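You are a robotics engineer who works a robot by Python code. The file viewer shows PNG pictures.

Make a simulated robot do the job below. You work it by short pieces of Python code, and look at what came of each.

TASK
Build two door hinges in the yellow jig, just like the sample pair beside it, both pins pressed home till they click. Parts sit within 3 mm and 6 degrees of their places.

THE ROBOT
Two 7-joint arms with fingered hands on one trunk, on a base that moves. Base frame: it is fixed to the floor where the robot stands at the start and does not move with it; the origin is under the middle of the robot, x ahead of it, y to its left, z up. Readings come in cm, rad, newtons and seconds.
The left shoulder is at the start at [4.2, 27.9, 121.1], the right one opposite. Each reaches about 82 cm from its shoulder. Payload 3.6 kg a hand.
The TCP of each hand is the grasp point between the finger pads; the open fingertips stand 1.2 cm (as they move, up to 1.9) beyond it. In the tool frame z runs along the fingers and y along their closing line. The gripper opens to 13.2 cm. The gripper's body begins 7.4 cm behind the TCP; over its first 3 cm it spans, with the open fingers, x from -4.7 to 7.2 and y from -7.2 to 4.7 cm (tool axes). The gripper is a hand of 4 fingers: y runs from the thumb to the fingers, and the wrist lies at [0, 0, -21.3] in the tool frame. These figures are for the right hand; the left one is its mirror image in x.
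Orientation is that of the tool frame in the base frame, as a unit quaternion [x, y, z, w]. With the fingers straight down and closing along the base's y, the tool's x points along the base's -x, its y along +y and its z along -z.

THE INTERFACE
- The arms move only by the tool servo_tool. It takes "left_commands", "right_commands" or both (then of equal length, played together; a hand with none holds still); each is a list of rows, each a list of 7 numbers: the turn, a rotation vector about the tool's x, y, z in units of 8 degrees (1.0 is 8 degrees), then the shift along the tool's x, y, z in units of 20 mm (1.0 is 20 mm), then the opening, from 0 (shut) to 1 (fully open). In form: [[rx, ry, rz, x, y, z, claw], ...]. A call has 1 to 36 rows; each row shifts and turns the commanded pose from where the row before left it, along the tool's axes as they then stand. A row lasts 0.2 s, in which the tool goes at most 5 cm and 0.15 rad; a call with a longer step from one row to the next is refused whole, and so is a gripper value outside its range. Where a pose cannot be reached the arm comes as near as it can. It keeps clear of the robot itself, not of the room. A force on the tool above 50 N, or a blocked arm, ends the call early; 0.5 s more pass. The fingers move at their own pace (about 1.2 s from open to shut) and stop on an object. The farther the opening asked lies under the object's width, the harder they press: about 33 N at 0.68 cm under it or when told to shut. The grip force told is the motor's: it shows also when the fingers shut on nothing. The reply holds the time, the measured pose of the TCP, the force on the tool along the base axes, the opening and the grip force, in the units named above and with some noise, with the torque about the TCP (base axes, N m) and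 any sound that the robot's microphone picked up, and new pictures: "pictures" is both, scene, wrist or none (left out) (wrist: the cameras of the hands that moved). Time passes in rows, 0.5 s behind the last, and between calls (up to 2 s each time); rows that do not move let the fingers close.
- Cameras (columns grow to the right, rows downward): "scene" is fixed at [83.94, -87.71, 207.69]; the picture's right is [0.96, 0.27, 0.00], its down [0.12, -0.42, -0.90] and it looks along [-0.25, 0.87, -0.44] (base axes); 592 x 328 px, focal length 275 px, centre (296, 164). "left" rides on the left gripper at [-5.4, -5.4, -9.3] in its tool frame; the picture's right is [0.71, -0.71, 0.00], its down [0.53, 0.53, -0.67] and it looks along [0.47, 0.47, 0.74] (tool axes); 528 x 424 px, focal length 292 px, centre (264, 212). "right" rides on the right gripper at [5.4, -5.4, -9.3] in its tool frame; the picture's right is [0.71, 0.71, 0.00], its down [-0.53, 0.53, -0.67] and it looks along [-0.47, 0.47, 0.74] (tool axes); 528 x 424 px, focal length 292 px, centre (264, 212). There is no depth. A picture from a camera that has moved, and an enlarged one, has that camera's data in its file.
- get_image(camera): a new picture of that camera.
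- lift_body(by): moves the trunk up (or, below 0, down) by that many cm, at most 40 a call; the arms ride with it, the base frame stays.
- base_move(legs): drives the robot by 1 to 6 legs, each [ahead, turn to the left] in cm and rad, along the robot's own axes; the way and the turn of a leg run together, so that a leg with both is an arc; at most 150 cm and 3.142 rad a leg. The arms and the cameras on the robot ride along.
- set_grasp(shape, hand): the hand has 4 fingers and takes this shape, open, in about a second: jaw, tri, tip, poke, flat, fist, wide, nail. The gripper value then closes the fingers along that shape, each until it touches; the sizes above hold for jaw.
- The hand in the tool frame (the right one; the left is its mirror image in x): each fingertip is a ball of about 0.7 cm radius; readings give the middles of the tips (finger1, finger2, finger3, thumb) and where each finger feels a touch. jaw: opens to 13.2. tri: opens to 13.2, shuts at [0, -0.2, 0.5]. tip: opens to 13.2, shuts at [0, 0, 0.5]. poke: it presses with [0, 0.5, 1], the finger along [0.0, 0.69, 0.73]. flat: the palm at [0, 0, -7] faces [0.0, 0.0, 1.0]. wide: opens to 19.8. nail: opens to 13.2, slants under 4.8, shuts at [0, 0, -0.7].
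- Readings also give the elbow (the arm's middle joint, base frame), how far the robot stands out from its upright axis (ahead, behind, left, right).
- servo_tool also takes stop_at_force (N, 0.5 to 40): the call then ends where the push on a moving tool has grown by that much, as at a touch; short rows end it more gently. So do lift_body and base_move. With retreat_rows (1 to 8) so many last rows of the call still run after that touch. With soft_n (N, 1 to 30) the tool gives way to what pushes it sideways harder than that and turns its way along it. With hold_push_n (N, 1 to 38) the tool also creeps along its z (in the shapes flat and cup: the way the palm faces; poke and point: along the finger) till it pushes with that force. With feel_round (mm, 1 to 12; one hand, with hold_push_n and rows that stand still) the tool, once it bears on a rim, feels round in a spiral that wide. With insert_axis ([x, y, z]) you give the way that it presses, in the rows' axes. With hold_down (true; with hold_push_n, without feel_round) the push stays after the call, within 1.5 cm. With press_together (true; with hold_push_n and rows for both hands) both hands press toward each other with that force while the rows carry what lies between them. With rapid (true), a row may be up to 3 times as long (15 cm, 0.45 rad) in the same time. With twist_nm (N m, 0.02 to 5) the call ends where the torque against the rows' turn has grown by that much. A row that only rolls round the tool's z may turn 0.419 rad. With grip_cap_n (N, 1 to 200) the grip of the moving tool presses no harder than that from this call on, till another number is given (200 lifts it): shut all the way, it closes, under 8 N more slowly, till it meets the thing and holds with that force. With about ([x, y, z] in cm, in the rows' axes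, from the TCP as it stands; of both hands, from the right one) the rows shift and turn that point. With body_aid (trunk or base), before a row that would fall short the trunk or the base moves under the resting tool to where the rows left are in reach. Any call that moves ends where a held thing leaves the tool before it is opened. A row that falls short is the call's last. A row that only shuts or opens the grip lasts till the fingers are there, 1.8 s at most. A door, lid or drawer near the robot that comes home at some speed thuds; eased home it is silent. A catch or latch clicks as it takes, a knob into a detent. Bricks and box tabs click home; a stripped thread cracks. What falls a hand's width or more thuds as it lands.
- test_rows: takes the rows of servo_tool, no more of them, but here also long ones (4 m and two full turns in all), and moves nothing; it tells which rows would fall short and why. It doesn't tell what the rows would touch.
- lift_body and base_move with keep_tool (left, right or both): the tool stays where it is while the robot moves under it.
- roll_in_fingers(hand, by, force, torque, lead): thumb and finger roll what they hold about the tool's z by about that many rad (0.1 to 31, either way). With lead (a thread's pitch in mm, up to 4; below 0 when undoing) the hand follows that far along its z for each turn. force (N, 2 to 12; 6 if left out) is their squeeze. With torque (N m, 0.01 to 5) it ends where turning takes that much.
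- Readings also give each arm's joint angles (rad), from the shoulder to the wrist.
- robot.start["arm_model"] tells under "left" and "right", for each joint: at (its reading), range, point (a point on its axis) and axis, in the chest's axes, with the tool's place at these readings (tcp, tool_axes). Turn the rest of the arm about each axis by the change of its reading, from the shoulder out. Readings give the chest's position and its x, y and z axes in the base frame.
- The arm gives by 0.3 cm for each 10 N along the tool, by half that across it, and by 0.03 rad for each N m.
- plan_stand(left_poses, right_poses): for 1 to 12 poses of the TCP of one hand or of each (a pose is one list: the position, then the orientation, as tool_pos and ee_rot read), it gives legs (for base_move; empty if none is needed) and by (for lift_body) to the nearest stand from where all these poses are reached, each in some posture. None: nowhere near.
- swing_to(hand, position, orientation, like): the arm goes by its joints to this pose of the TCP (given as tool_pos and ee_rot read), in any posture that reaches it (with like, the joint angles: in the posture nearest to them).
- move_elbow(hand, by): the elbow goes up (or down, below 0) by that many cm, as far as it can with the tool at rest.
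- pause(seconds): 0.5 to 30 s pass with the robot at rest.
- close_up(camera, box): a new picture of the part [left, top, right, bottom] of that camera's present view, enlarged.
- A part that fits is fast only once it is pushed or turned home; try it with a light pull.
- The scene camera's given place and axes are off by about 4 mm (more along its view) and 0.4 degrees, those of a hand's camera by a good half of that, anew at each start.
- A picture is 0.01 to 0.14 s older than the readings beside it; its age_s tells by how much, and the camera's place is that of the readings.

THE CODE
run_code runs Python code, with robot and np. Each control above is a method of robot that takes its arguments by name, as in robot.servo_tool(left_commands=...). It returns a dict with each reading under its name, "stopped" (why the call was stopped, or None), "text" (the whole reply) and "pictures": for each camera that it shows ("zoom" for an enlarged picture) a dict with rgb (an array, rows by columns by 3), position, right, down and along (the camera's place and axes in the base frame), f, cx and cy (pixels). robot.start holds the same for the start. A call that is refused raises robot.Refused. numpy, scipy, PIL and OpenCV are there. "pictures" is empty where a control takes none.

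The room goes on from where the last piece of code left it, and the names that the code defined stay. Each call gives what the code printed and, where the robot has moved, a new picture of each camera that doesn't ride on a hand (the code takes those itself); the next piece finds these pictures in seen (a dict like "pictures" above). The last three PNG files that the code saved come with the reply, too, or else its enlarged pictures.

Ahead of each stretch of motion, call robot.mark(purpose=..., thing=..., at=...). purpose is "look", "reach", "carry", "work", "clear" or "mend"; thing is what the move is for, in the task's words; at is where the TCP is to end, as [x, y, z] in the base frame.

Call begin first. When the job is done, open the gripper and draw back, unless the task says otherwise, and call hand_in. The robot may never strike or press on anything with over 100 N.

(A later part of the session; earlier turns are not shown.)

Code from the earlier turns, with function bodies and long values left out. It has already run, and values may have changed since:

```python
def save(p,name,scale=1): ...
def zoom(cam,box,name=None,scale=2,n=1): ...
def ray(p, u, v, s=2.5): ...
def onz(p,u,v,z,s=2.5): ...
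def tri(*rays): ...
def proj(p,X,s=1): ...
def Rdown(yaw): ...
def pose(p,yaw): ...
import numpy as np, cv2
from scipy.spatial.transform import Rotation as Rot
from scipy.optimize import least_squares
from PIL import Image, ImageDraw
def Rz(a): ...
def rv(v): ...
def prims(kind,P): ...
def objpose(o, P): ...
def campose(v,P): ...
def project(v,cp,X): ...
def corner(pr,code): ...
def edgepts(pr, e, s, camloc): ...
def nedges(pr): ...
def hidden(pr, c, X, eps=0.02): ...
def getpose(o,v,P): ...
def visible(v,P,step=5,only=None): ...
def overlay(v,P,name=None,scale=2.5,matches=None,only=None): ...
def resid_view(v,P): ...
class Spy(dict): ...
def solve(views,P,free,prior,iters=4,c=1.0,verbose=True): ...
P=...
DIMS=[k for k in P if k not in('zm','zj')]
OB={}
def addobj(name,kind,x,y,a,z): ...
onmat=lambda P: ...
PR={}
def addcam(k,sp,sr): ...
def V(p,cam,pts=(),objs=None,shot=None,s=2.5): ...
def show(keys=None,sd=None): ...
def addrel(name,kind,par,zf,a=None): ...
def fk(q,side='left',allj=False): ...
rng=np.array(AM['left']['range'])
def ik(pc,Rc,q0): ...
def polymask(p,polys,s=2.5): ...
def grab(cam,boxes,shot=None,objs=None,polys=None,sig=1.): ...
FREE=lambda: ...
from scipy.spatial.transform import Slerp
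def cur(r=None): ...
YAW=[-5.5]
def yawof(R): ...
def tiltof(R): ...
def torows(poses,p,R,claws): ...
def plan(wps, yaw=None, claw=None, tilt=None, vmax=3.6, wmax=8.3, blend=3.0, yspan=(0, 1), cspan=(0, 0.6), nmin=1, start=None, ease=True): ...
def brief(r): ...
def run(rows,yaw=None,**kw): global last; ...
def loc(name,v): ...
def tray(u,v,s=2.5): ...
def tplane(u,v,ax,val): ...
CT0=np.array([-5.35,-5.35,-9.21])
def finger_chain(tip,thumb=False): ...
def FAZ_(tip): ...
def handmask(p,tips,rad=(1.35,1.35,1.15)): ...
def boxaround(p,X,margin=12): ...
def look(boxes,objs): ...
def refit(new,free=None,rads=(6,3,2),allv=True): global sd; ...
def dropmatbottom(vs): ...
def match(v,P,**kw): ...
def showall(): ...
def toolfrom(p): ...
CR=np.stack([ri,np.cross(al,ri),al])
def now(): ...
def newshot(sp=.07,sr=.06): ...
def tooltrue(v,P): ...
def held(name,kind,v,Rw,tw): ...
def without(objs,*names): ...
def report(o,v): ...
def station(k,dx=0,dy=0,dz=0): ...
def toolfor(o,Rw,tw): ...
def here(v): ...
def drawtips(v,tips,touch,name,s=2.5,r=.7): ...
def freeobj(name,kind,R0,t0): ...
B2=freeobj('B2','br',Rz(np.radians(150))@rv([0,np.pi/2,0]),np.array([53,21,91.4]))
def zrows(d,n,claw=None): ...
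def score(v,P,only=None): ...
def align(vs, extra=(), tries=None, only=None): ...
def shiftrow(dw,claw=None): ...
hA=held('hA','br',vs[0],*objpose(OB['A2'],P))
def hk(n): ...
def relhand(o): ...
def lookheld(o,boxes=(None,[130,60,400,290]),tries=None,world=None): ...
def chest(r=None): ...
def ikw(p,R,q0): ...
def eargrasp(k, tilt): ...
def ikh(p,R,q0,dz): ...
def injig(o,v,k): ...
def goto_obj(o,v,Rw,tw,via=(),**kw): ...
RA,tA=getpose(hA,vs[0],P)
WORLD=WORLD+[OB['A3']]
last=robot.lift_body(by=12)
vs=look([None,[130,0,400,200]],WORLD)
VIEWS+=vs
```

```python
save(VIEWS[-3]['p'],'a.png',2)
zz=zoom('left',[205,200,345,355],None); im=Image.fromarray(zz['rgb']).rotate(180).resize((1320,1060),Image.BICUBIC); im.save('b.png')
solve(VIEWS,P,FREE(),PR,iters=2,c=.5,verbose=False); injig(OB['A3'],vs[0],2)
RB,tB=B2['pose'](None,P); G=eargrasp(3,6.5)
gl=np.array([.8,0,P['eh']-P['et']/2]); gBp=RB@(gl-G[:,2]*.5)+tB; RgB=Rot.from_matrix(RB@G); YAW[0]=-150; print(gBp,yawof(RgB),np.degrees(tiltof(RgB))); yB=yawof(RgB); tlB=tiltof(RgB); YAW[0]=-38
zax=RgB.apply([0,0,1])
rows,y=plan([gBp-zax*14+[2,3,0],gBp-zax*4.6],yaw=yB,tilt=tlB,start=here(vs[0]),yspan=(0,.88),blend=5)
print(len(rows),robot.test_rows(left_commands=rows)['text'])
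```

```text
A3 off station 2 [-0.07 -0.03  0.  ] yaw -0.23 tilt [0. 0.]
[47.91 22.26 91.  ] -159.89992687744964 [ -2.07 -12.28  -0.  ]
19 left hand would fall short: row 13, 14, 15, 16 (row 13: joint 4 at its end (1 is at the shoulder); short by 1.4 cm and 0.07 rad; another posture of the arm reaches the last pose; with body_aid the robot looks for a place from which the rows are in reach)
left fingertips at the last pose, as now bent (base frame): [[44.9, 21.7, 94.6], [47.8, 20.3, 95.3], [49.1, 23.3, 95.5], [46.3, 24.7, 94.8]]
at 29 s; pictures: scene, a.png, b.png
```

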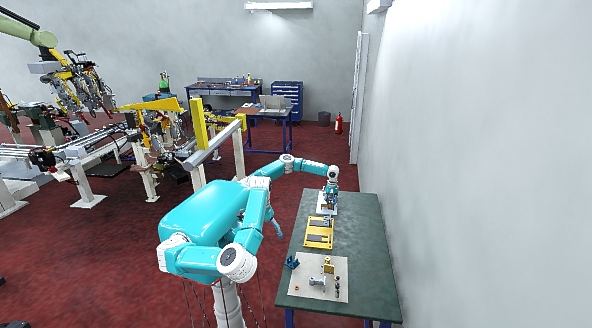

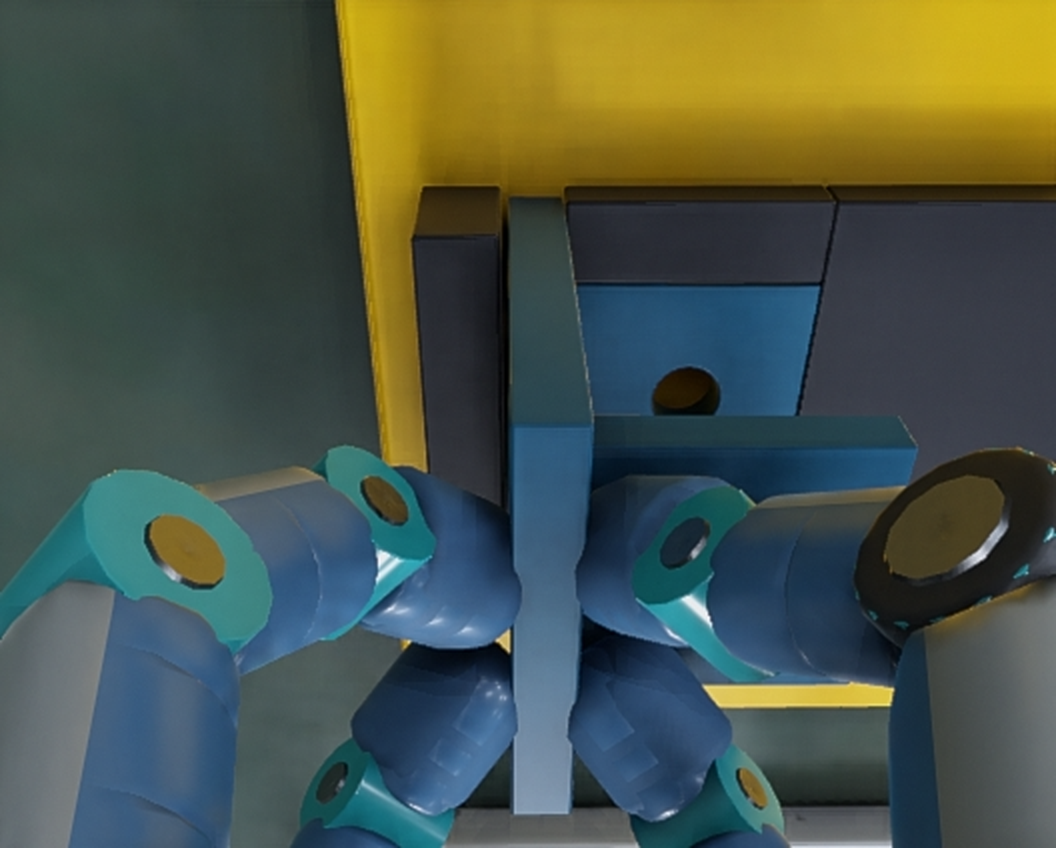

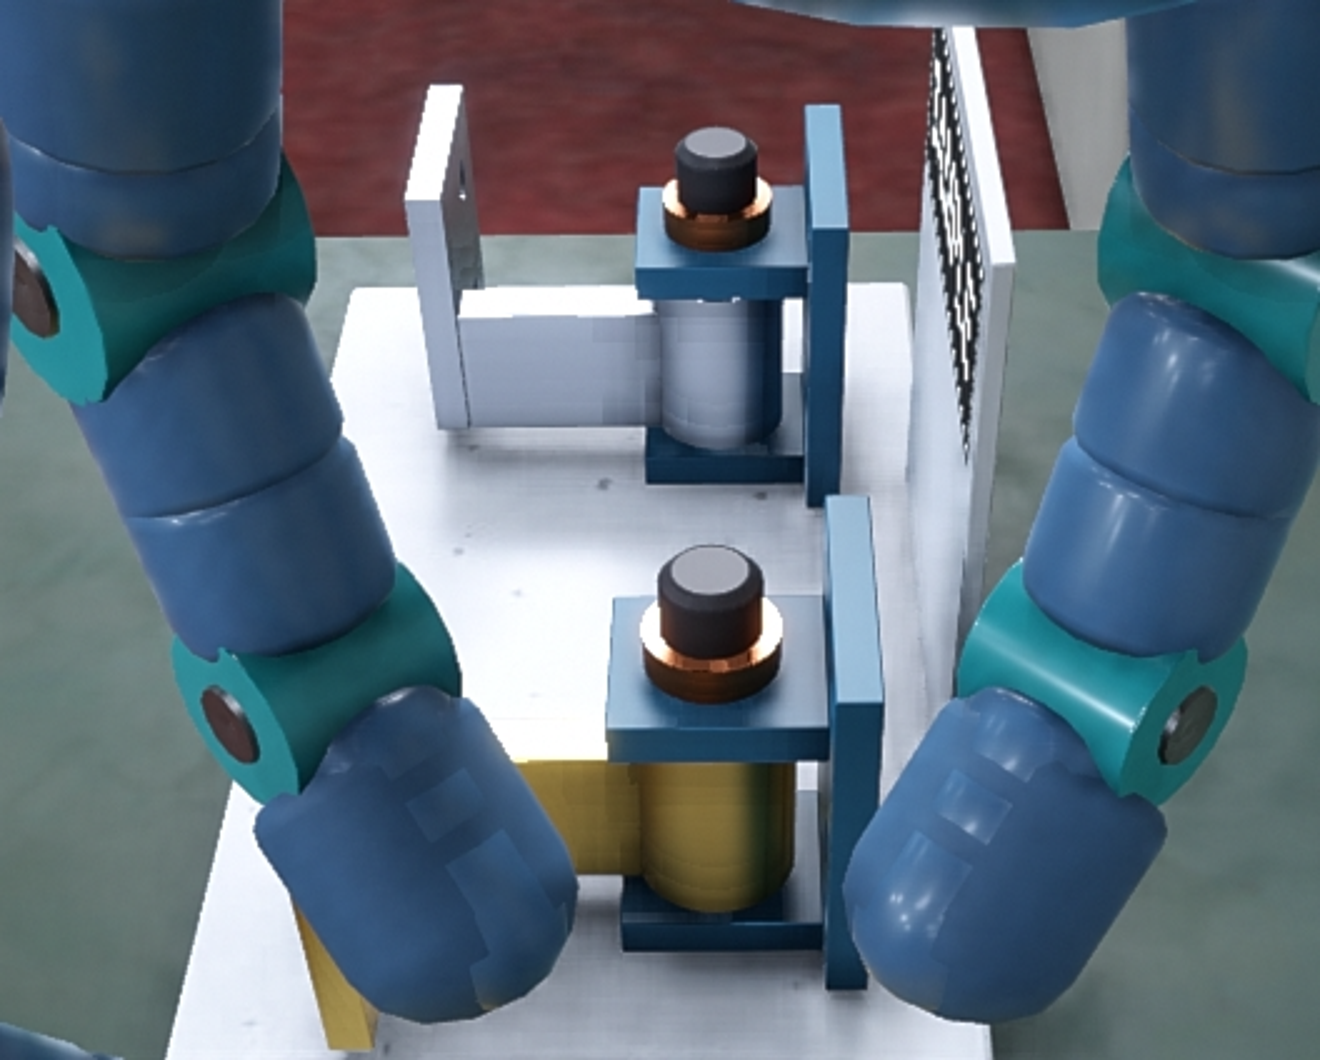

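```python
rows,y=plan([gBp-zax*8+[3,4,0],gBp-zax*4.6],yaw=yB,tilt=tlB,start=here(vs[0]),yspan=(0,.95),blend=3)
t=robot.test_rows(left_commands=rows); print(len(rows),t['text']); print(t.keys())
qs=np.array(last['left_joint angles'])
qp,e,el,wr=ikw(gBp,RB@G,[.52,1.11,-1.3,2.4,-2.6,1.36,-2.7]); print(qp,e,el,wr)
Rs,ts=station(1,dz=3.5); ph=Rs@(gl-G[:,2]*.5)+ts
for q0 in([-.05,1.57,-.8,2.,-.77,-1.,-1.7],[-.4,.8,0,2,-.3,-.6,-2.5],[.5,1.3,-1.5,2,-.8,-1.3,-1.7]):
    print(*ikw(ph,Rs@G,q0))
```

```text
18 every row is in reach
left fingertips at the last pose, as now bent (base frame): [[44.9, 21.7, 94.6], [47.8, 20.3, 95.3], [49.2, 23.3, 95.5], [46.3, 24.6, 94.8]]
dict_keys(['stopped', 'text', 'every row is in reach', 'left fingertips at the last pose, as now bent (base frame)', 'pictures'])
[ 0.99  1.08 -1.83  2.36 -2.63  1.16 -2.46] 0.0017172215545320456 [ 47.32  48.04 125.83] [ 43.36  23.04 111.79]
[-0.04  1.27 -0.9   1.88 -1.1  -1.03 -1.58] 0.0001328362673819269 [ 27.44  56.26 121.04] [ 43.05  42.75 100.77]
[-0.14  1.21 -0.75  1.87 -1.13 -0.94 -1.63] 0.00011598393382157545 [ 25.39  55.84 119.6 ] [ 43.05  42.75 100.77]
[ 0.02  1.3  -1.    1.88 -1.08 -1.07 -1.55] 0.0001361879876297264 [ 28.69  56.4  121.87] [ 43.05  42.75 100.76]
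at 29 s; pictures: scene
```

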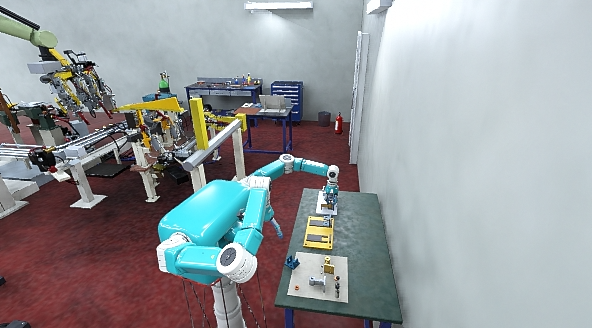

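```python
robot.mark(purpose='mend',thing='fallen blue hinge bracket',at=[float(x) for x in gBp])
run(rows,y)
vs=look([None,[130,40,400,270]],WORLD); align(vs,hk('B2')); VIEWS+=vs
solve(VIEWS,P,FREE(),PR,iters=2,c=.5,verbose=False); show(['zm','zj']+['left.%d'%i for i in range(6)])
RB,tB=B2['pose'](None,P); gBp=RB@(gl-G[:,2]*.5)+tB; RgB=Rot.from_matrix(RB@G); p0,R0=here(vs[0]); print(gBp,'from tool',R0.inv().apply(gBp-p0),np.degrees((R0.inv()*RgB).as_rotvec()))
overlay(vs[0],P,'a.png')
zz=zoom('scene',[272,240,316,280],'b.png',2.5)
```

```text
t 33.7 stopped None | pos [46.87 22.63 95.59] yaw -159.60 tilt [ -2.02 -12.15] | F [0.0, -0.5, -1.1] T [0.0, 0.02, 0.0] | w 3.15 grip 0.0
   tips [[-2.28, -0.03, 0.53], [0.02, 2.32, 0.48], [2.32, -0.01, 0.52], [-0.07, -2.24, 0.53]] q [0.283, 1.026, -0.92, 2.499, -2.545, 1.59, -2.974]
   > left joints allow a turn about the tool's z of: [1.222, -6.283]
shot [np.float64(-0.0), np.float64(0.08), np.float64(0.15)] [(270, 0.24), (237, 0.36)]
zm=88.74, zj=89.57, left.0=-0.12, left.1=-0.01, left.2=-0.01, left.3=0.09, left.4=-0.02, left.5=0.12
[47.9  22.28 91.  ] from tool [-0.07  0.11  4.77] [0.01 0.45 0.42]
at 34 s; pictures: scene, a.png, b.png
```

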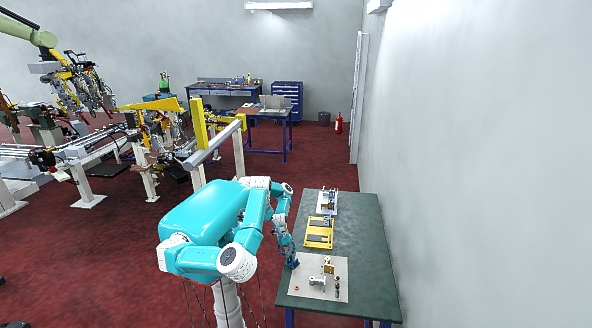

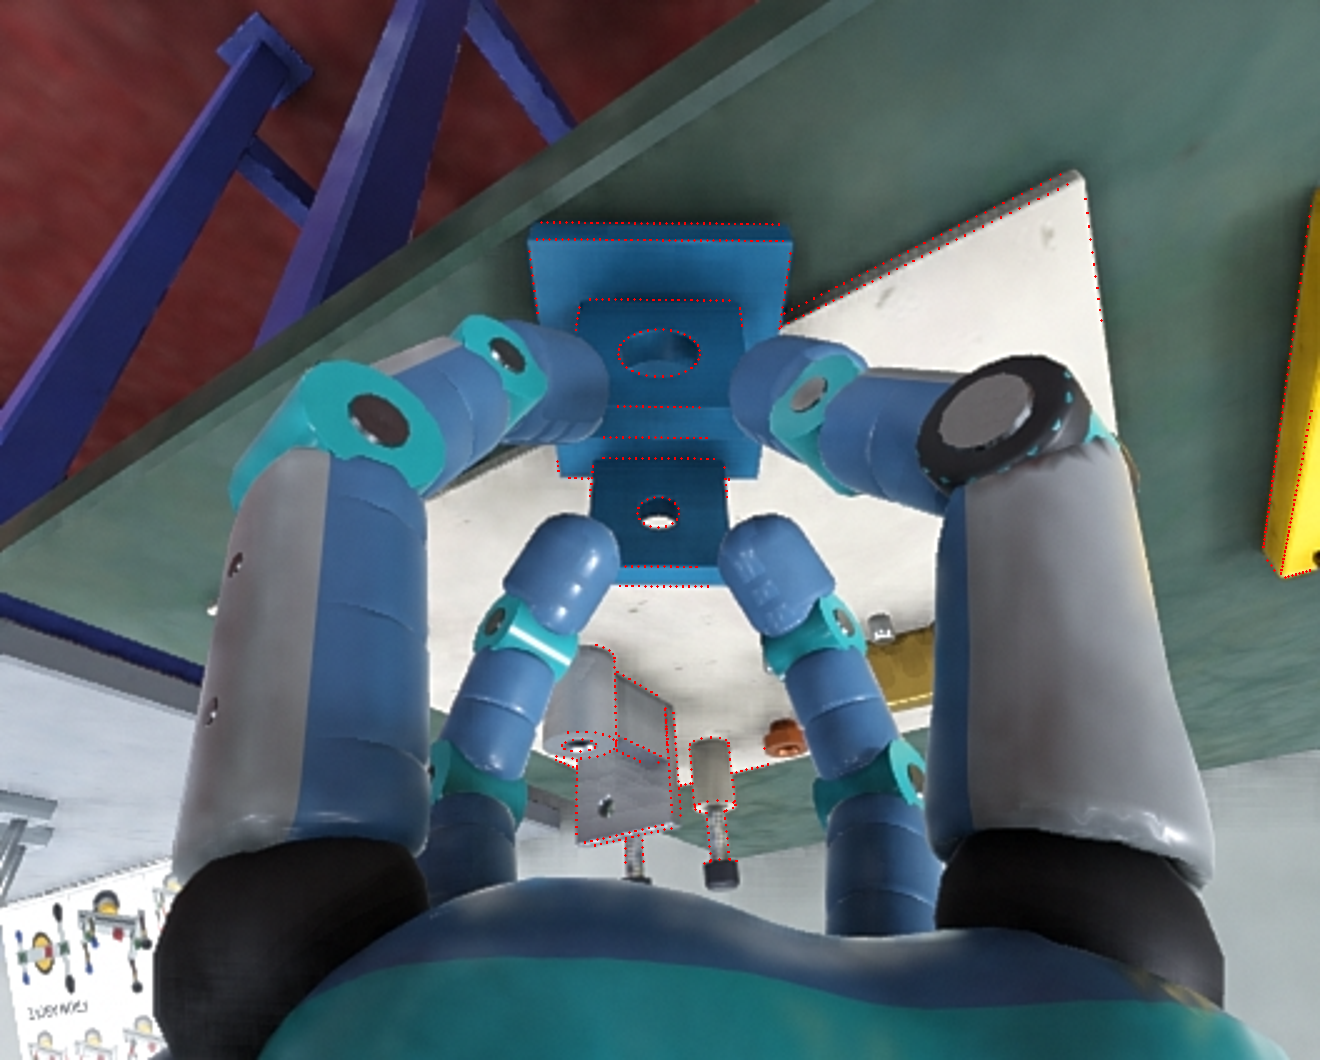

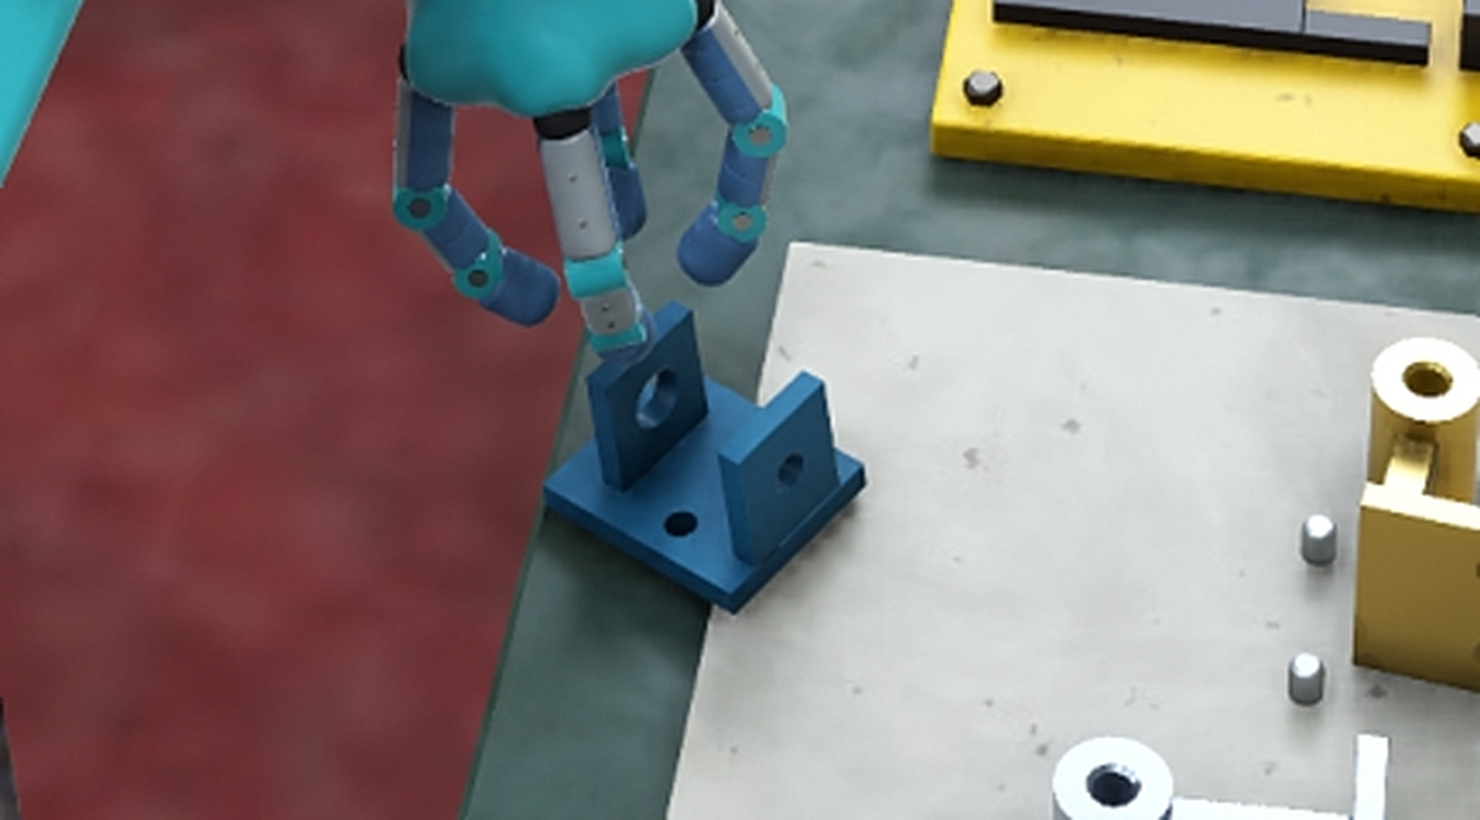

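```python
vb=grab('left',[[270,268,350,332]],vs[0]['shot'],WORLD)[0]; overlay(vb,P,'b.png')
rows,y=plan([gBp-RgB.apply([0,0,3.6]),gBp],yaw=yawof(RgB),tilt=tiltof(RgB),start=(p0,R0),vmax=.6,ease=False,blend=.2,yspan=(0,.25))
t=robot.test_rows(left_commands=rows)['text']; print(t)
if t.startswith('every'):
    run(rows,y,stop_at_force=2.5)
    vs=look([None,[130,60,400,290]],WORLD); align(vs)
    p0,R0=here(vs[0]); print('target from tool',R0.inv().apply(gBp-p0),np.degrees((R0.inv()*RgB).as_rotvec()))
    drawtips(vs[1],last['left_fingertips'],[],'a.png')
```

```text
every row is in reach
left fingertips at the last pose, as now bent (base frame): [[45.9, 21.4, 89.9], [48.8, 20.0, 90.6], [50.2, 23.0, 90.8], [47.3, 24.3, 90.1]]
t 36.1 stopped None | pos [48.   22.04 90.85] yaw -160.07 tilt [ -2.08 -12.72] | F [0.1, -0.7, -0.6] T [0.01, 0.0, -0.01] | w 3.15 grip 0.0
   tips [[-2.28, -0.03, 0.53], [0.02, 2.32, 0.48], [2.32, -0.01, 0.52], [-0.07, -2.24, 0.53]] q [0.457, 1.056, -1.227, 2.354, -2.625, 1.379, -2.852]
   > left joints allow a turn about the tool's z of: [1.222, -6.283]
shot [np.float64(0.04), np.float64(0.0), np.float64(-0.01)] [(180, 0.36), (142, 0.3)]
target from tool [-0.02 -0.1  -0.04] [ 0.17 -0.05 -0.13]
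at 36 s; pictures: scene, b.png, a.png
```

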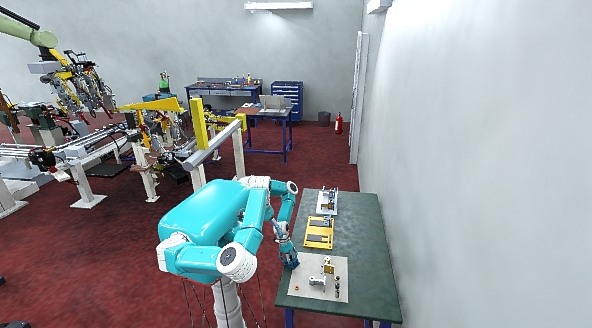

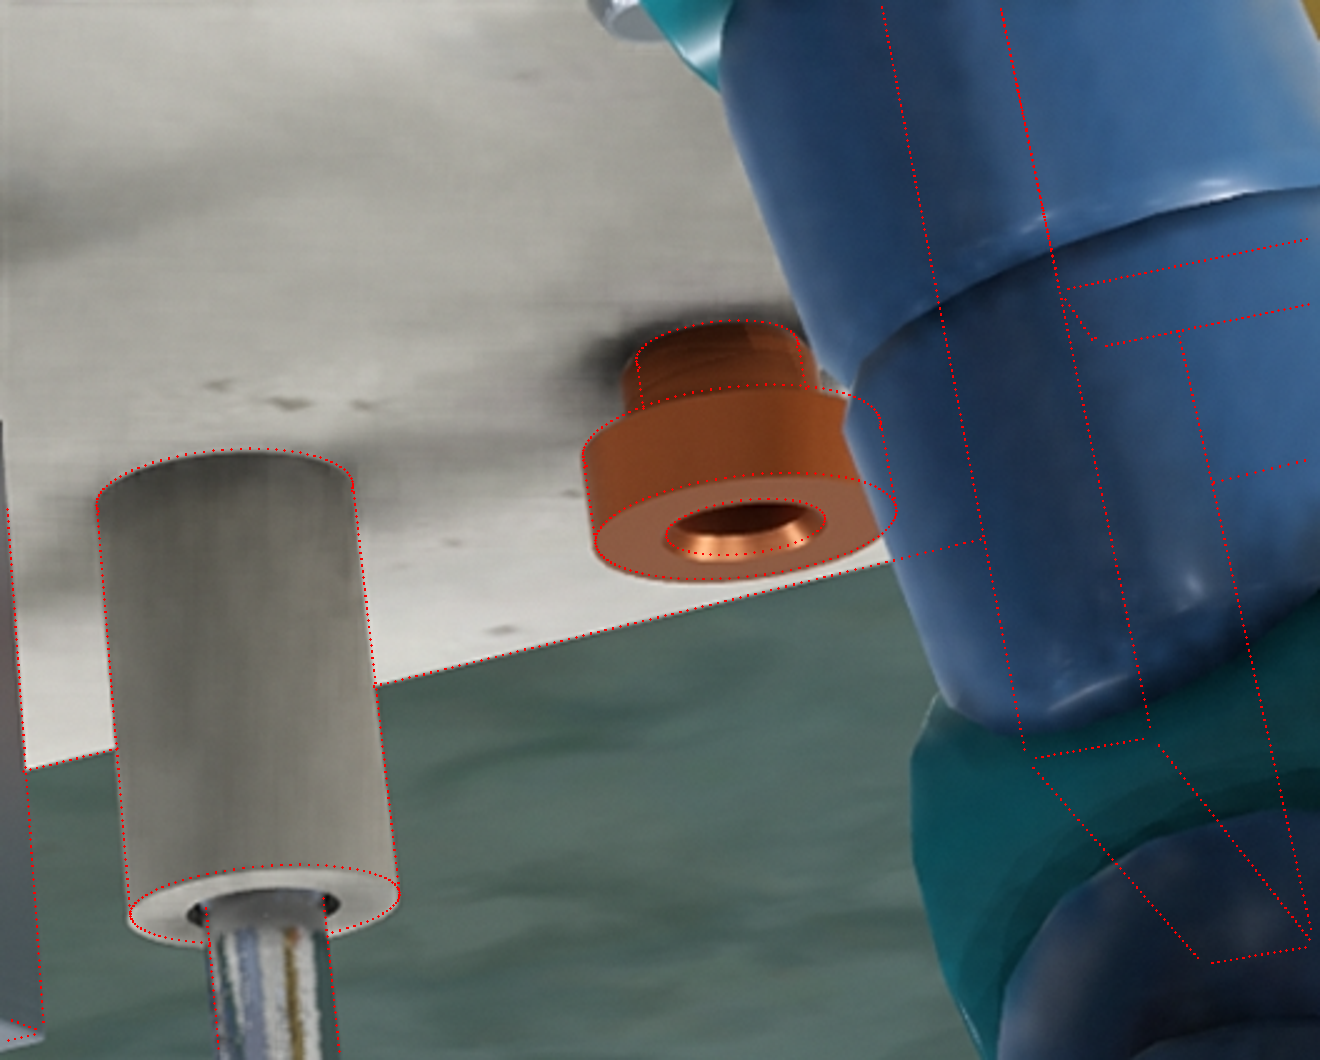

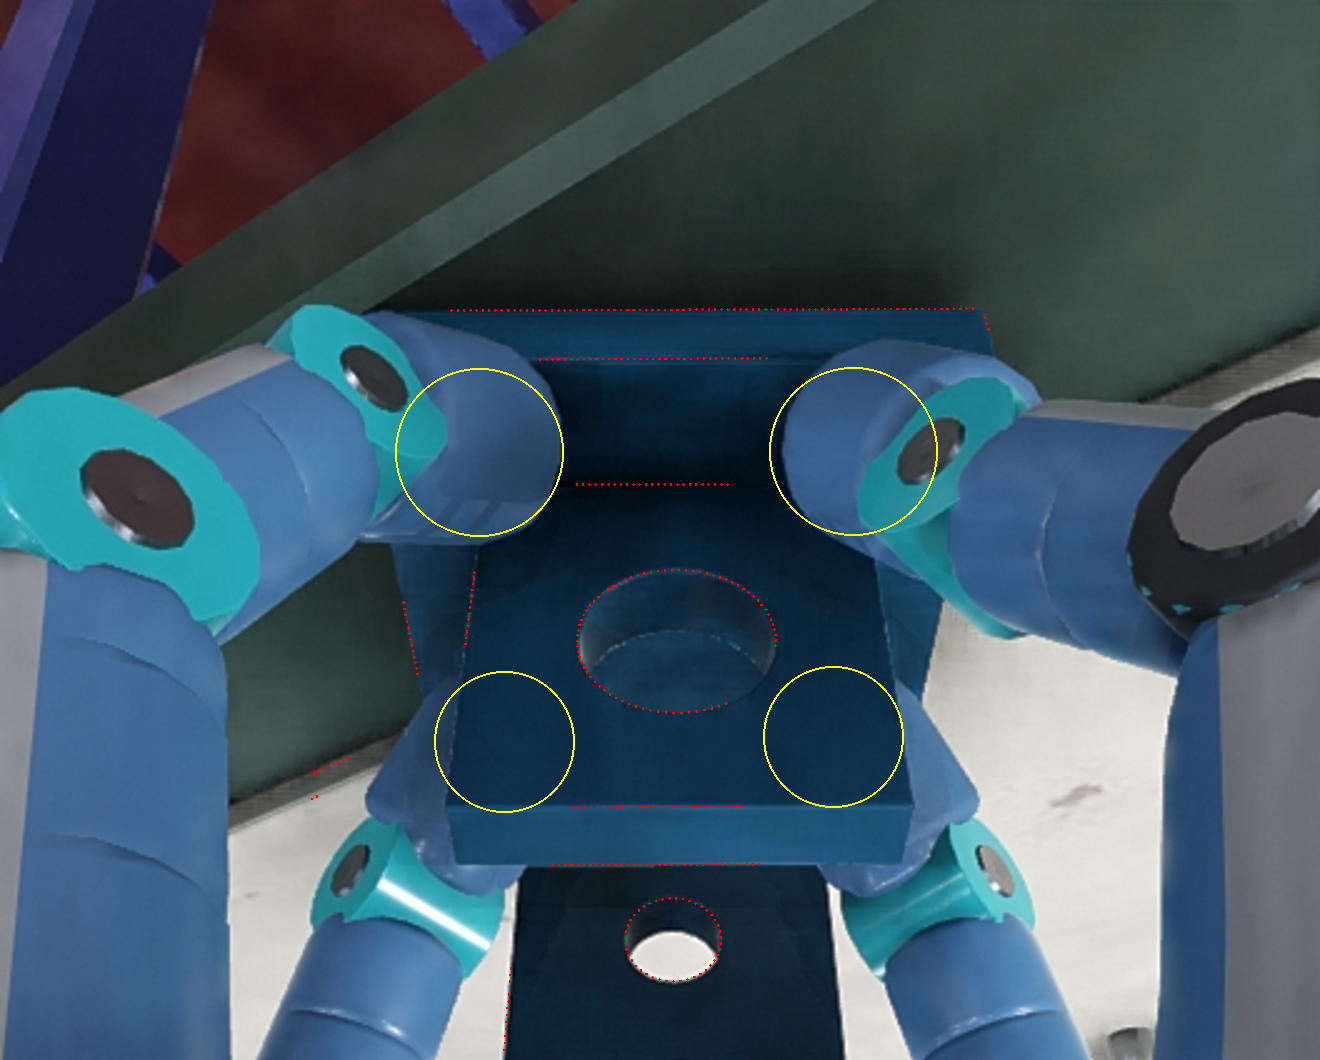

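```python
run([[0,0,0,0,0,0,0.]],grip_cap_n=15)
WORLD=without(WORLD,'B2')
def handmask(p,tips,rad=(1.2,1.15,1.05),skip=()):
    H,W=p['rgb'].shape[:2]; uu,vv=np.meshgrid(np.arange(0,W,2)+1.,np.arange(0,H,2)+1.)
    d=np.stack([(uu-p['cx'])/p['f'],(vv-p['cy'])/p['f'],np.ones_like(uu)],-1); m=d[...,1]*292.1+212>345; d=d@CR; d/=np.linalg.norm(d,axis=-1,keepdims=True)
    C=CT0+np.array([P['left.%d'%i] for i in range(3)])@CR
    for i,t in enumerate(tips):
        c=finger_chain(t,i==3)
        for k in range(3):
            if (i,k) in SKIP: continue
            for s in np.linspace(0,1,8):
                X=c[k]+s*(c[k+1]-c[k])-C; r_=rad[k] if not(k==2 and s>.5) else rad[2]-.2*(s-.5)*2
                m|=(X@X-(d@X)**2<r_**2)&(d@X>0)
    return np.repeat(np.repeat(m,2,0),2,1)[:H,:W]
SKIP=[(1,2),(2,2)]
BX=(None,[150,110,380,350])
vs=look(BX,WORLD); hB=held('hB2','br',vs[0],RB,tB)
for v in vs: v['objs'].append(hB)
align(vs,hk('hB2')); print(relhand(hB)); Rn,tn=getpose(hB,vs[0],P); print('moved',tn-tB,np.degrees(Rot.from_matrix(Rn@RB.T).as_rotvec()))
overlay(vs[1],P,'a.png');
```

```text
t 38.0 stopped None | pos [47.99 22.07 90.81] yaw -160.07 tilt [ -2.02 -12.36] | F [-1.3, -0.3, 0.4] T [0.07, 0.16, 0.03] | w 1.12 grip 10.3
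   tips [[-1.18, -0.04, 0.5], [0.01, 1.01, 0.49], [1.11, -0.01, 0.39], [0.06, -1.21, 0.49]] q [0.459, 1.052, -1.227, 2.351, -2.618, 1.382, -2.855]
   > left_mean force: [-0.29, 0.35, 0.04]
   > left_touch: [[-1.01, 0.31, 0.9], [-0.29, 0.83, 0.4], [0.82, -0.38, 0.3], [0.33, -0.98, 0.61]]
   > left joints allow a turn about the tool's z of: [1.222, -6.283]
shot [np.float64(0.05), np.float64(-0.04), np.float64(-0.07)] [(204, 0.23), (286, 0.32)]
(array([3.77, 3.7 , 0.2 ]), array([-0.13, -0.05, -0.23]))
moved [ 0.16 -0.1  -0.  ] [-0.1   0.05  0.18]
at 38 s; pictures: scene, a.png
```

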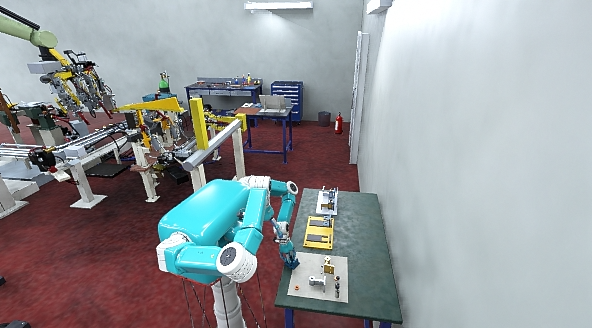

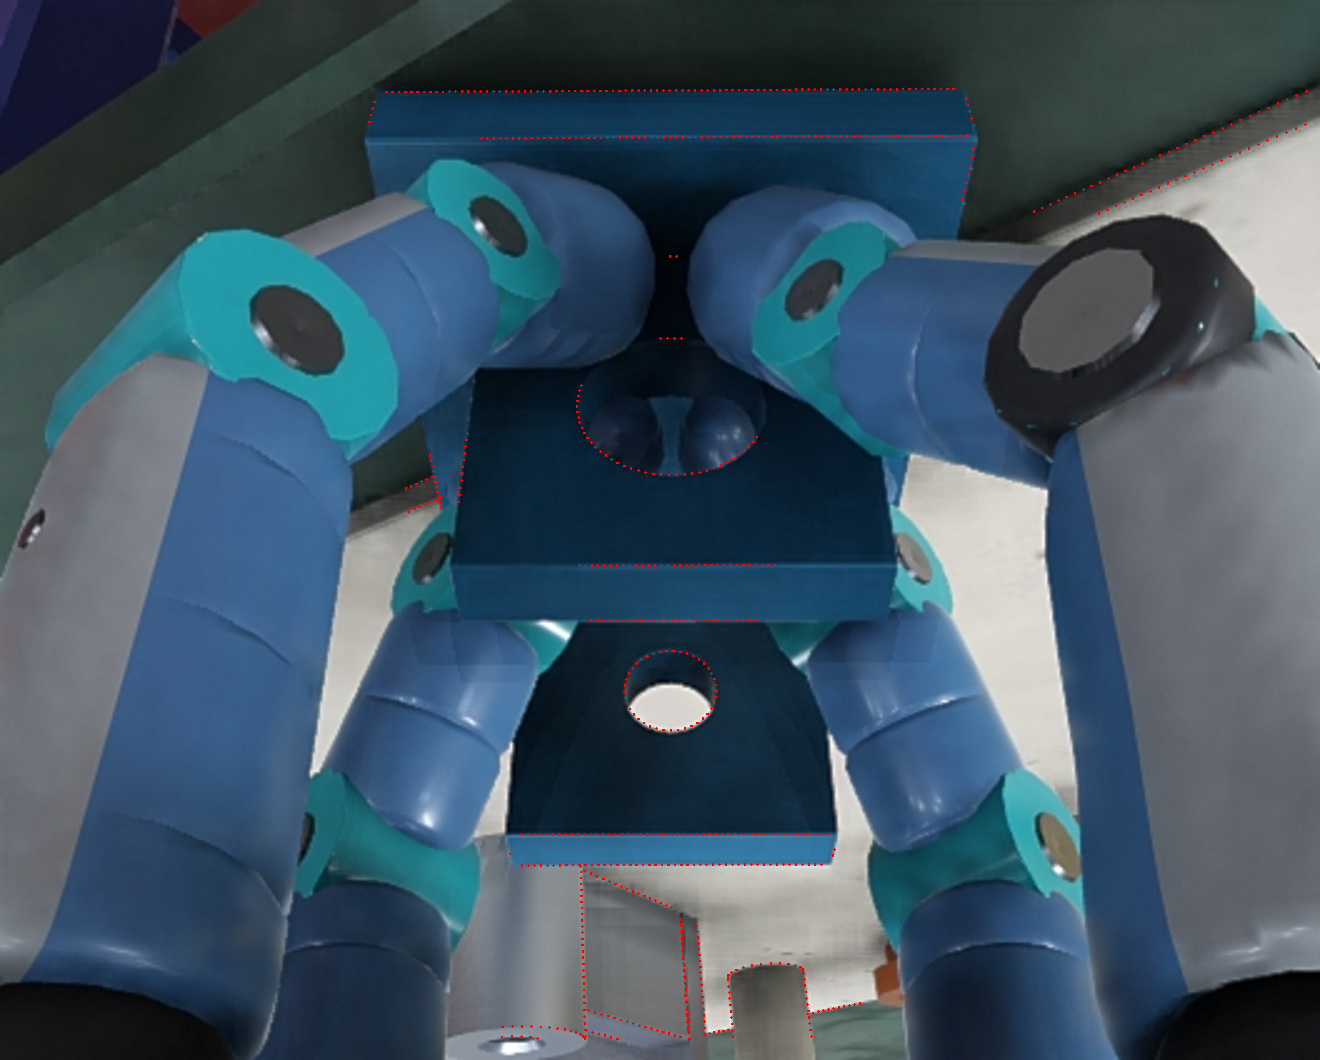

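```python
run([shiftrow([.0,0,.25]),shiftrow([.1,0,.3]),shiftrow([.35,0,.3]),shiftrow([.5,0,.2])]+zrows(0,2))
vs=lookheld(hB,boxes=BX)
overlay(vs[1],P,'a.png');
```

```text
t 39.7 stopped None | pos [49.01 22.16 91.95] yaw -159.96 tilt [ -1.71 -12.77] | F [0.8, 0.1, -3.7] T [0.01, 0.08, 0.01] | w 1.07 grip 14.4
   tips [[-1.16, 0.04, 0.43], [0.03, 1.0, 0.41], [1.04, -0.07, 0.39], [0.03, -1.01, 0.5]] q [0.536, 1.077, -1.258, 2.363, -2.573, 1.375, -2.827]
   > left_mean force: [0.37, 0.17, -3.95]
   > left_touch: [[-1.0, 0.29, 0.76], [-0.29, 0.75, 0.34], [0.78, -0.23, 0.4], [0.3, -0.9, 0.55]]
   > left joints allow a turn about the tool's z of: [1.222, -6.283]
shot [np.float64(-0.05), np.float64(0.03), np.float64(-0.01)] [(227, 0.21), (299, 0.31)]
hB2 at [53.69 20.05 93.26] yaw -2.60 tilt [-122.46   25.99] | in tool [ 3.77  3.68 -0.08]
in hand [ 3.77  3.68 -0.08] [-2.32  1.75 -0.34]
at 40 s; pictures: scene, a.png
```

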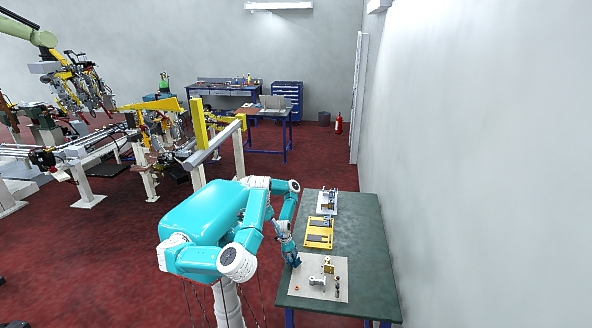

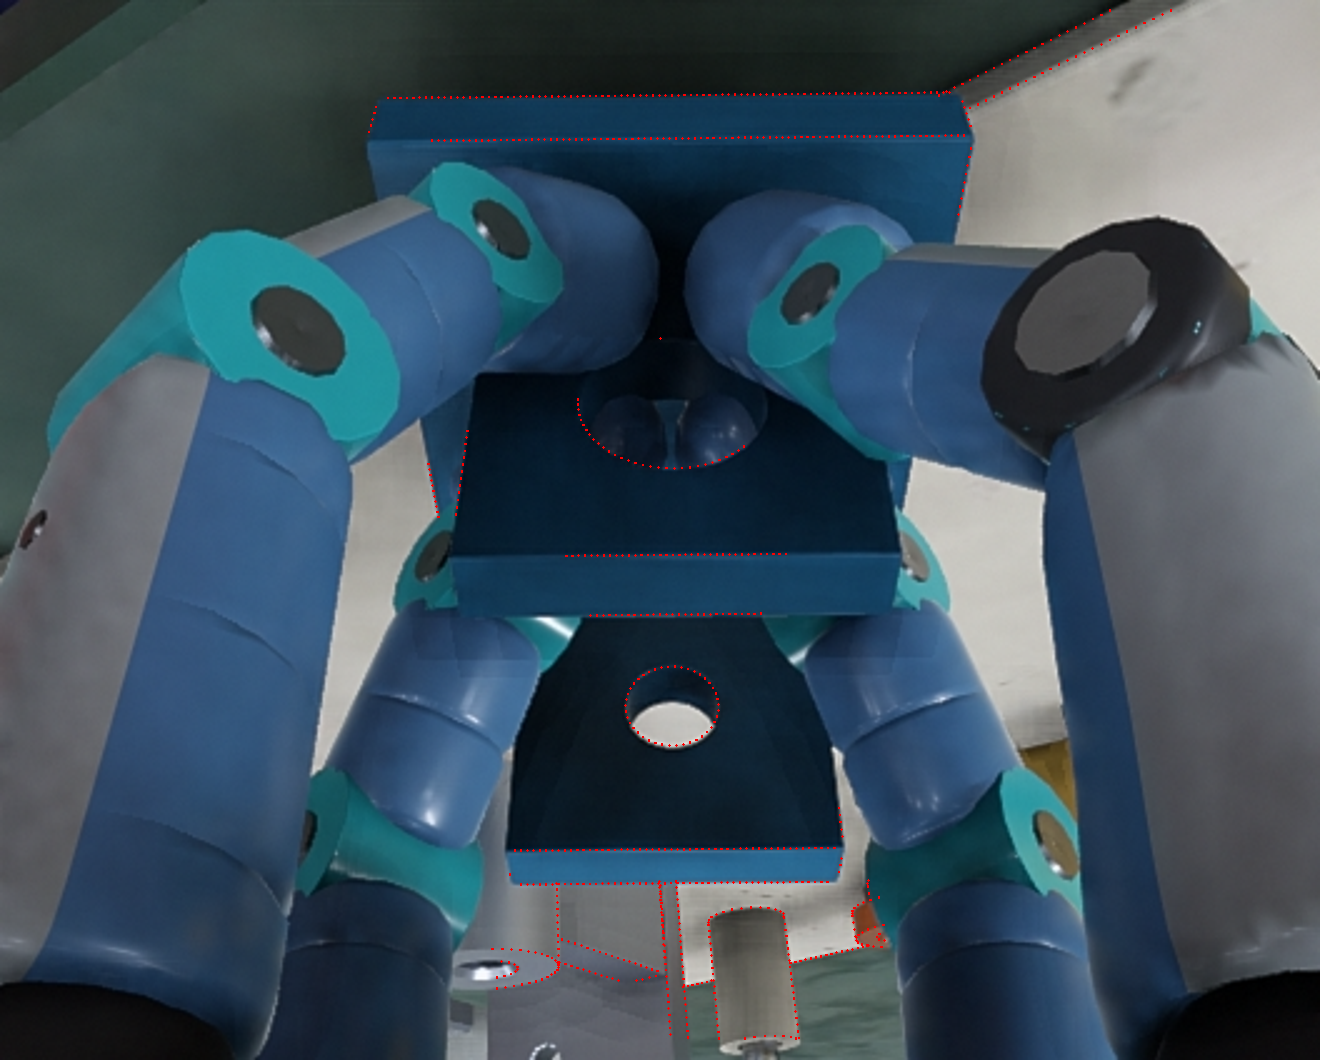

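```python
Rc,tc=chest(); qs=np.array(last['left_joint angles']); p0,R0=here(vs[0])
pf,Rf=fk(qs); print('fk check',Rc@pf+tc-p0,np.degrees(Rot.from_matrix(Rc@Rf@R0.as_matrix().T).as_rotvec()))
pt,Rt=toolfor(hB,*station(1,dx=-.3,dz=3.2)); print(pt,Rt.apply([0,0,1]))
qe,e,el,wr=ikw(pt,Rt.as_matrix(),[0.,1.3,-1.,1.88,-1.08,-1.07,-1.55]); print(qe,e,el,wr)
Rh,th=hB['inhand'](P); BC=np.array([[x,y_,z] for x in(-1.8,2.8) for y_ in(-2.8,2.8) for z in(0,7)])
def bez(C,t): 
    C=[np.array(c,float) for c in C]
    while len(C)>1: C=[a*(1-t)+b*t for a,b in zip(C,C[1:])]
    return C[0]
def flip_path(qe,n,C,lag=.12):
    out=[]; q=qs.copy(); off=p0-(Rc@pf+tc)
    for u in np.arange(1,n+1)/n:
        s=u-np.sin(2*np.pi*u)/(2*np.pi)*.75; w=np.clip((s-lag)/(1-lag-.04),0,1)
        qi=qs+(qe-qs)*w; X=bez(C,s)-off*(1-w)
        f=lambda a:np.r_[Rc@fk(np.r_[a,qi[4:]])[0]+tc-X,.05*(a-qi[:4])]
        a=least_squares(f,q[:4],bounds=(rng[:4,0],rng[:4,1])).x; q=np.r_[a,qi[4:]]
        p_,R_=fk(q); dR=Rot.from_matrix(R0.as_matrix()@(Rc@Rf).T).as_rotvec()*(1-w)
        out.append((Rc@p_+tc+off*(1-w),Rot.from_rotvec(dR)*Rot.from_matrix(Rc@R_),q))
    out[-1]=(pt,Rt,q); return out
C=[p0,p0+[5,0,7],[58,30,101],pt+[-2,-5,2],pt]
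path=flip_path(qe,34,C)
for p_,R_,q in path[::2]+path[-1:]:
    Xc=R_.apply(BC@Rh.T+th)+p_; print(p_,R_.apply([0,0,1]),q,'low %.1f'%Xc[:,2].min(),'cam',R_.apply(CT0)+p_)
rows=torows([(a,b) for a,b,c in path],p0,R0,[0]*len(path)); A_=np.array(rows); print(np.linalg.norm(A_[:,:3],axis=1).max()*np.radians(8),np.linalg.norm(A_[:,3:6],axis=1).max()*2)
print(robot.test_rows(left_commands=rows)['text'])
```

```text
fk check [-0.1  -0.04  0.  ] [-0.15 -0.21 -0.  ]
[63.82 45.35 98.02] [ 0.99  0.12 -0.06]
[-0.06  1.23 -0.89  1.83 -1.19 -1.04 -1.55] 0.00011247555918548581 [ 26.84  55.8  119.77] [42.72 42.86 99.32]
[49.18 22.21 92.27] [ 0.22 -0.03 -0.97] [ 0.54  1.08 -1.26  2.37 -2.57  1.38 -2.83] low 89.5 cam [40.46 25.69 99.61]
[49.54 22.23 92.76] [ 0.24 -0.03 -0.97] [ 0.55  1.09 -1.25  2.38 -2.57  1.38 -2.83] low 89.9 cam [40.73 25.75 99.98]
[50.06 22.33 93.43] [ 0.25 -0.04 -0.97] [ 0.55  1.1  -1.24  2.39 -2.57  1.38 -2.83] low 90.6 cam [ 41.13  25.88 100.49]
[50.81 22.58 94.37] [ 0.28 -0.04 -0.96] [ 0.57  1.12 -1.23  2.4  -2.57  1.38 -2.83] low 91.4 cam [ 41.7   26.14 101.19]
[51.83 23.13 95.53] [ 0.29 -0.08 -0.95] [ 0.57  1.18 -1.19  2.41 -2.53  1.3  -2.79] low 92.7 cam [ 42.47  26.54 102.07]
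[53.11 24.18 96.79] [ 0.28 -0.18 -0.94] [ 0.55  1.3  -1.12  2.39 -2.41  1.1  -2.68] low 93.7 cam [ 43.45  26.99 103.18]
[54.58 25.87 97.98] [ 0.28 -0.29 -0.91] [ 0.5   1.43 -1.06  2.34 -2.27  0.85 -2.55] low 94.5 cam [ 44.74  27.64 104.46]
[56.17 28.23 98.93] [ 0.32 -0.4  -0.86] [ 0.41  1.54 -1.01  2.27 -2.11  0.57 -2.4 ] low 95.3 cam [ 46.47  28.66 105.84]
[57.77 31.11 99.53] [ 0.41 -0.49 -0.77] [ 0.31  1.62 -0.98  2.18 -1.95  0.28 -2.25] low 95.2 cam [ 48.63  30.31 107.13]
[59.27 34.23 99.75] [ 0.55 -0.53 -0.65] [ 0.19  1.65 -0.96  2.09 -1.78 -0.01 -2.09] low 94.4 cam [ 50.9   32.68 108.1 ]
[60.57 37.23 99.67] [ 0.71 -0.49 -0.5 ] [ 0.07  1.62 -0.94  2.02 -1.62 -0.29 -1.95] low 93.6 cam [ 52.82  35.56 108.57]
[61.64 39.83 99.39] [ 0.86 -0.37 -0.35] [-0.03  1.54 -0.91  1.96 -1.48 -0.53 -1.82] low 93.0 cam [ 54.06  38.47 108.48]
[62.44 41.85 99.03] [ 0.95 -0.21 -0.22] [-0.08  1.42 -0.89  1.92 -1.36 -0.74 -1.71] low 92.8 cam [ 54.62  40.88 107.97]
[63.01 43.29 98.69] [ 0.99 -0.06 -0.13] [-0.09  1.32 -0.88  1.89 -1.27 -0.9  -1.63] low 92.9 cam [ 54.79  42.51 107.29]
[63.38 44.23 98.41] [ 0.99  0.06 -0.08] [-0.07  1.25 -0.89  1.86 -1.21 -1.01 -1.57] low 93.1 cam [ 54.82  43.46 106.67]
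[63.61 44.82 98.22] [ 0.99  0.11 -0.06] [-0.06  1.23 -0.89  1.84 -1.19 -1.04 -1.55] low 92.9 cam [ 54.94  43.92 106.35]
[63.76 45.2  98.08] [ 0.99  0.11 -0.06] [-0.06  1.23 -0.89  1.83 -1.19 -1.04 -1.55] low 92.8 cam [ 55.09  44.18 106.19]
[63.82 45.35 98.02] [ 0.99  0.12 -0.06] [-0.06  1.23 -0.89  1.83 -1.19 -1.04 -1.55] low 92.8 cam [ 55.16  44.28 106.13]
0.2192821822892633 1.7383927013591218
every row is in reach
left fingertips at the last pose, as now bent (base frame): [[64.1, 46.2, 98.7], [64.0, 46.1, 97.1], [64.1, 44.7, 97.1], [64.3, 44.6, 98.6]]
at 40 s; pictures: scene
```

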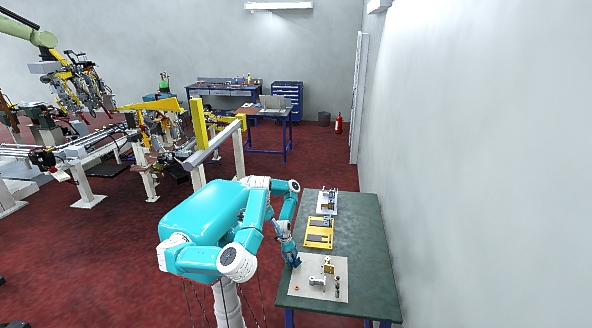

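```python
fine=flip_path(qe,160,C); FP=[(p0,R0)]+[(a,b) for a,b,c in fine]
def resample(FP,vmax=2.,wmax=.13):
    cost=[max(np.linalg.norm(b[0]-a[0])/vmax,(a[1].inv()*b[1]).magnitude()/wmax)+1e-9 for a,b in zip(FP,FP[1:])]; T=np.r_[0,np.cumsum(cost)]; n=int(np.ceil(T[-1]))
    while True:
        w=np.minimum(1,np.minimum((np.arange(n)+1)/3.,(n-np.arange(n))/3.5))
        if w.sum()>=T[-1]: break
        n+=1
    tk=np.minimum(np.cumsum(w)/w.sum()*T[-1],T[-1]); X=np.array([a for a,b in FP]); sl=Slerp(T,Rot.concatenate([b for a,b in FP]))
    return [(np.array([np.interp(k,T,X[:,i]) for i in range(3)]),sl(k)) for k in tk]
ps=resample(FP,wmax=.138); rows=torows(ps,p0,R0,[0]*len(ps)); A_=np.array(rows); print(len(rows),np.linalg.norm(A_[:,:3],axis=1).max()*np.radians(8))
t=robot.test_rows(left_commands=rows[:36])['text']; print(t)
if t.startswith('every') and len(rows)<=36:
    robot.mark(purpose='mend',thing='fallen blue hinge bracket',at=[float(x) for x in toolfor(hB,*station(1))[0]])
    run(rows); print(pt,np.degrees((cur()[1].inv()*Rt).as_rotvec()),last['left_elbow'])
    vs=lookheld(hB,boxes=BX); injig(hB,vs[0],1)
    overlay(vs[0],P,'a.png'); overlay(vs[1],P,'b.png')
    vsc=grab('scene',[[300,215,345,250]],None,WORLD+[hB])[0]; vsc['objs']=WORLD+[dict(name='x',kind='br',pose=lambda v,P:getpose(hB,vs[0],P))]; overlay(vsc,P,'c.png')
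```

```text
31 0.13736576364943967
every row is in reach
left fingertips at the last pose, as now bent (base frame): [[64.2, 46.2, 98.6], [64.0, 46.1, 97.1], [64.1, 44.7, 97.1], [64.3, 44.6, 98.6]]
t 46.4 stopped None | pos [63.78 45.35 97.89] yaw -308.21 tilt [  9.89 -85.99] | F [0.1, -0.7, -4.0] T [0.02, 0.05, 0.0] | w 1.15 grip 15.0
   tips [[-1.03, -0.04, 0.5], [0.02, 1.1, 0.46], [1.09, 0.05, 0.36], [0.03, -1.01, 0.5]] q [-0.082, 1.216, -0.864, 1.822, -1.204, -1.028, -1.539]
   > left_touch: [[-0.89, 0.31, 0.59], [-0.3, 0.78, 0.58], [0.78, -0.32, 0.37], [0.16, -0.86, 0.47]]
   > left joints allow a turn about the tool's z of: [1.571, -4.712]
[63.82 45.35 98.02] [-0.17 -0.09  0.58] [26.6, 55.57, 119.44]
shot [np.float64(0.03), np.float64(-0.2), np.float64(-0.15)] [(296, 0.27), (219, 0.22)]
hB2 at [63.24 45.22 92.78] yaw 5.82 tilt [-0.69  1.71] | in tool [ 3.78  3.66 -0.3 ]
in hand [ 3.78  3.66 -0.3 ] [-2.93  3.88 -0.27]
hB2 off station 1 [-0.5  -0.03  3.22] yaw -1.12 tilt [-0.48  1.78]
at 46 s; pictures: scene, a.png, b.png, c.png
```

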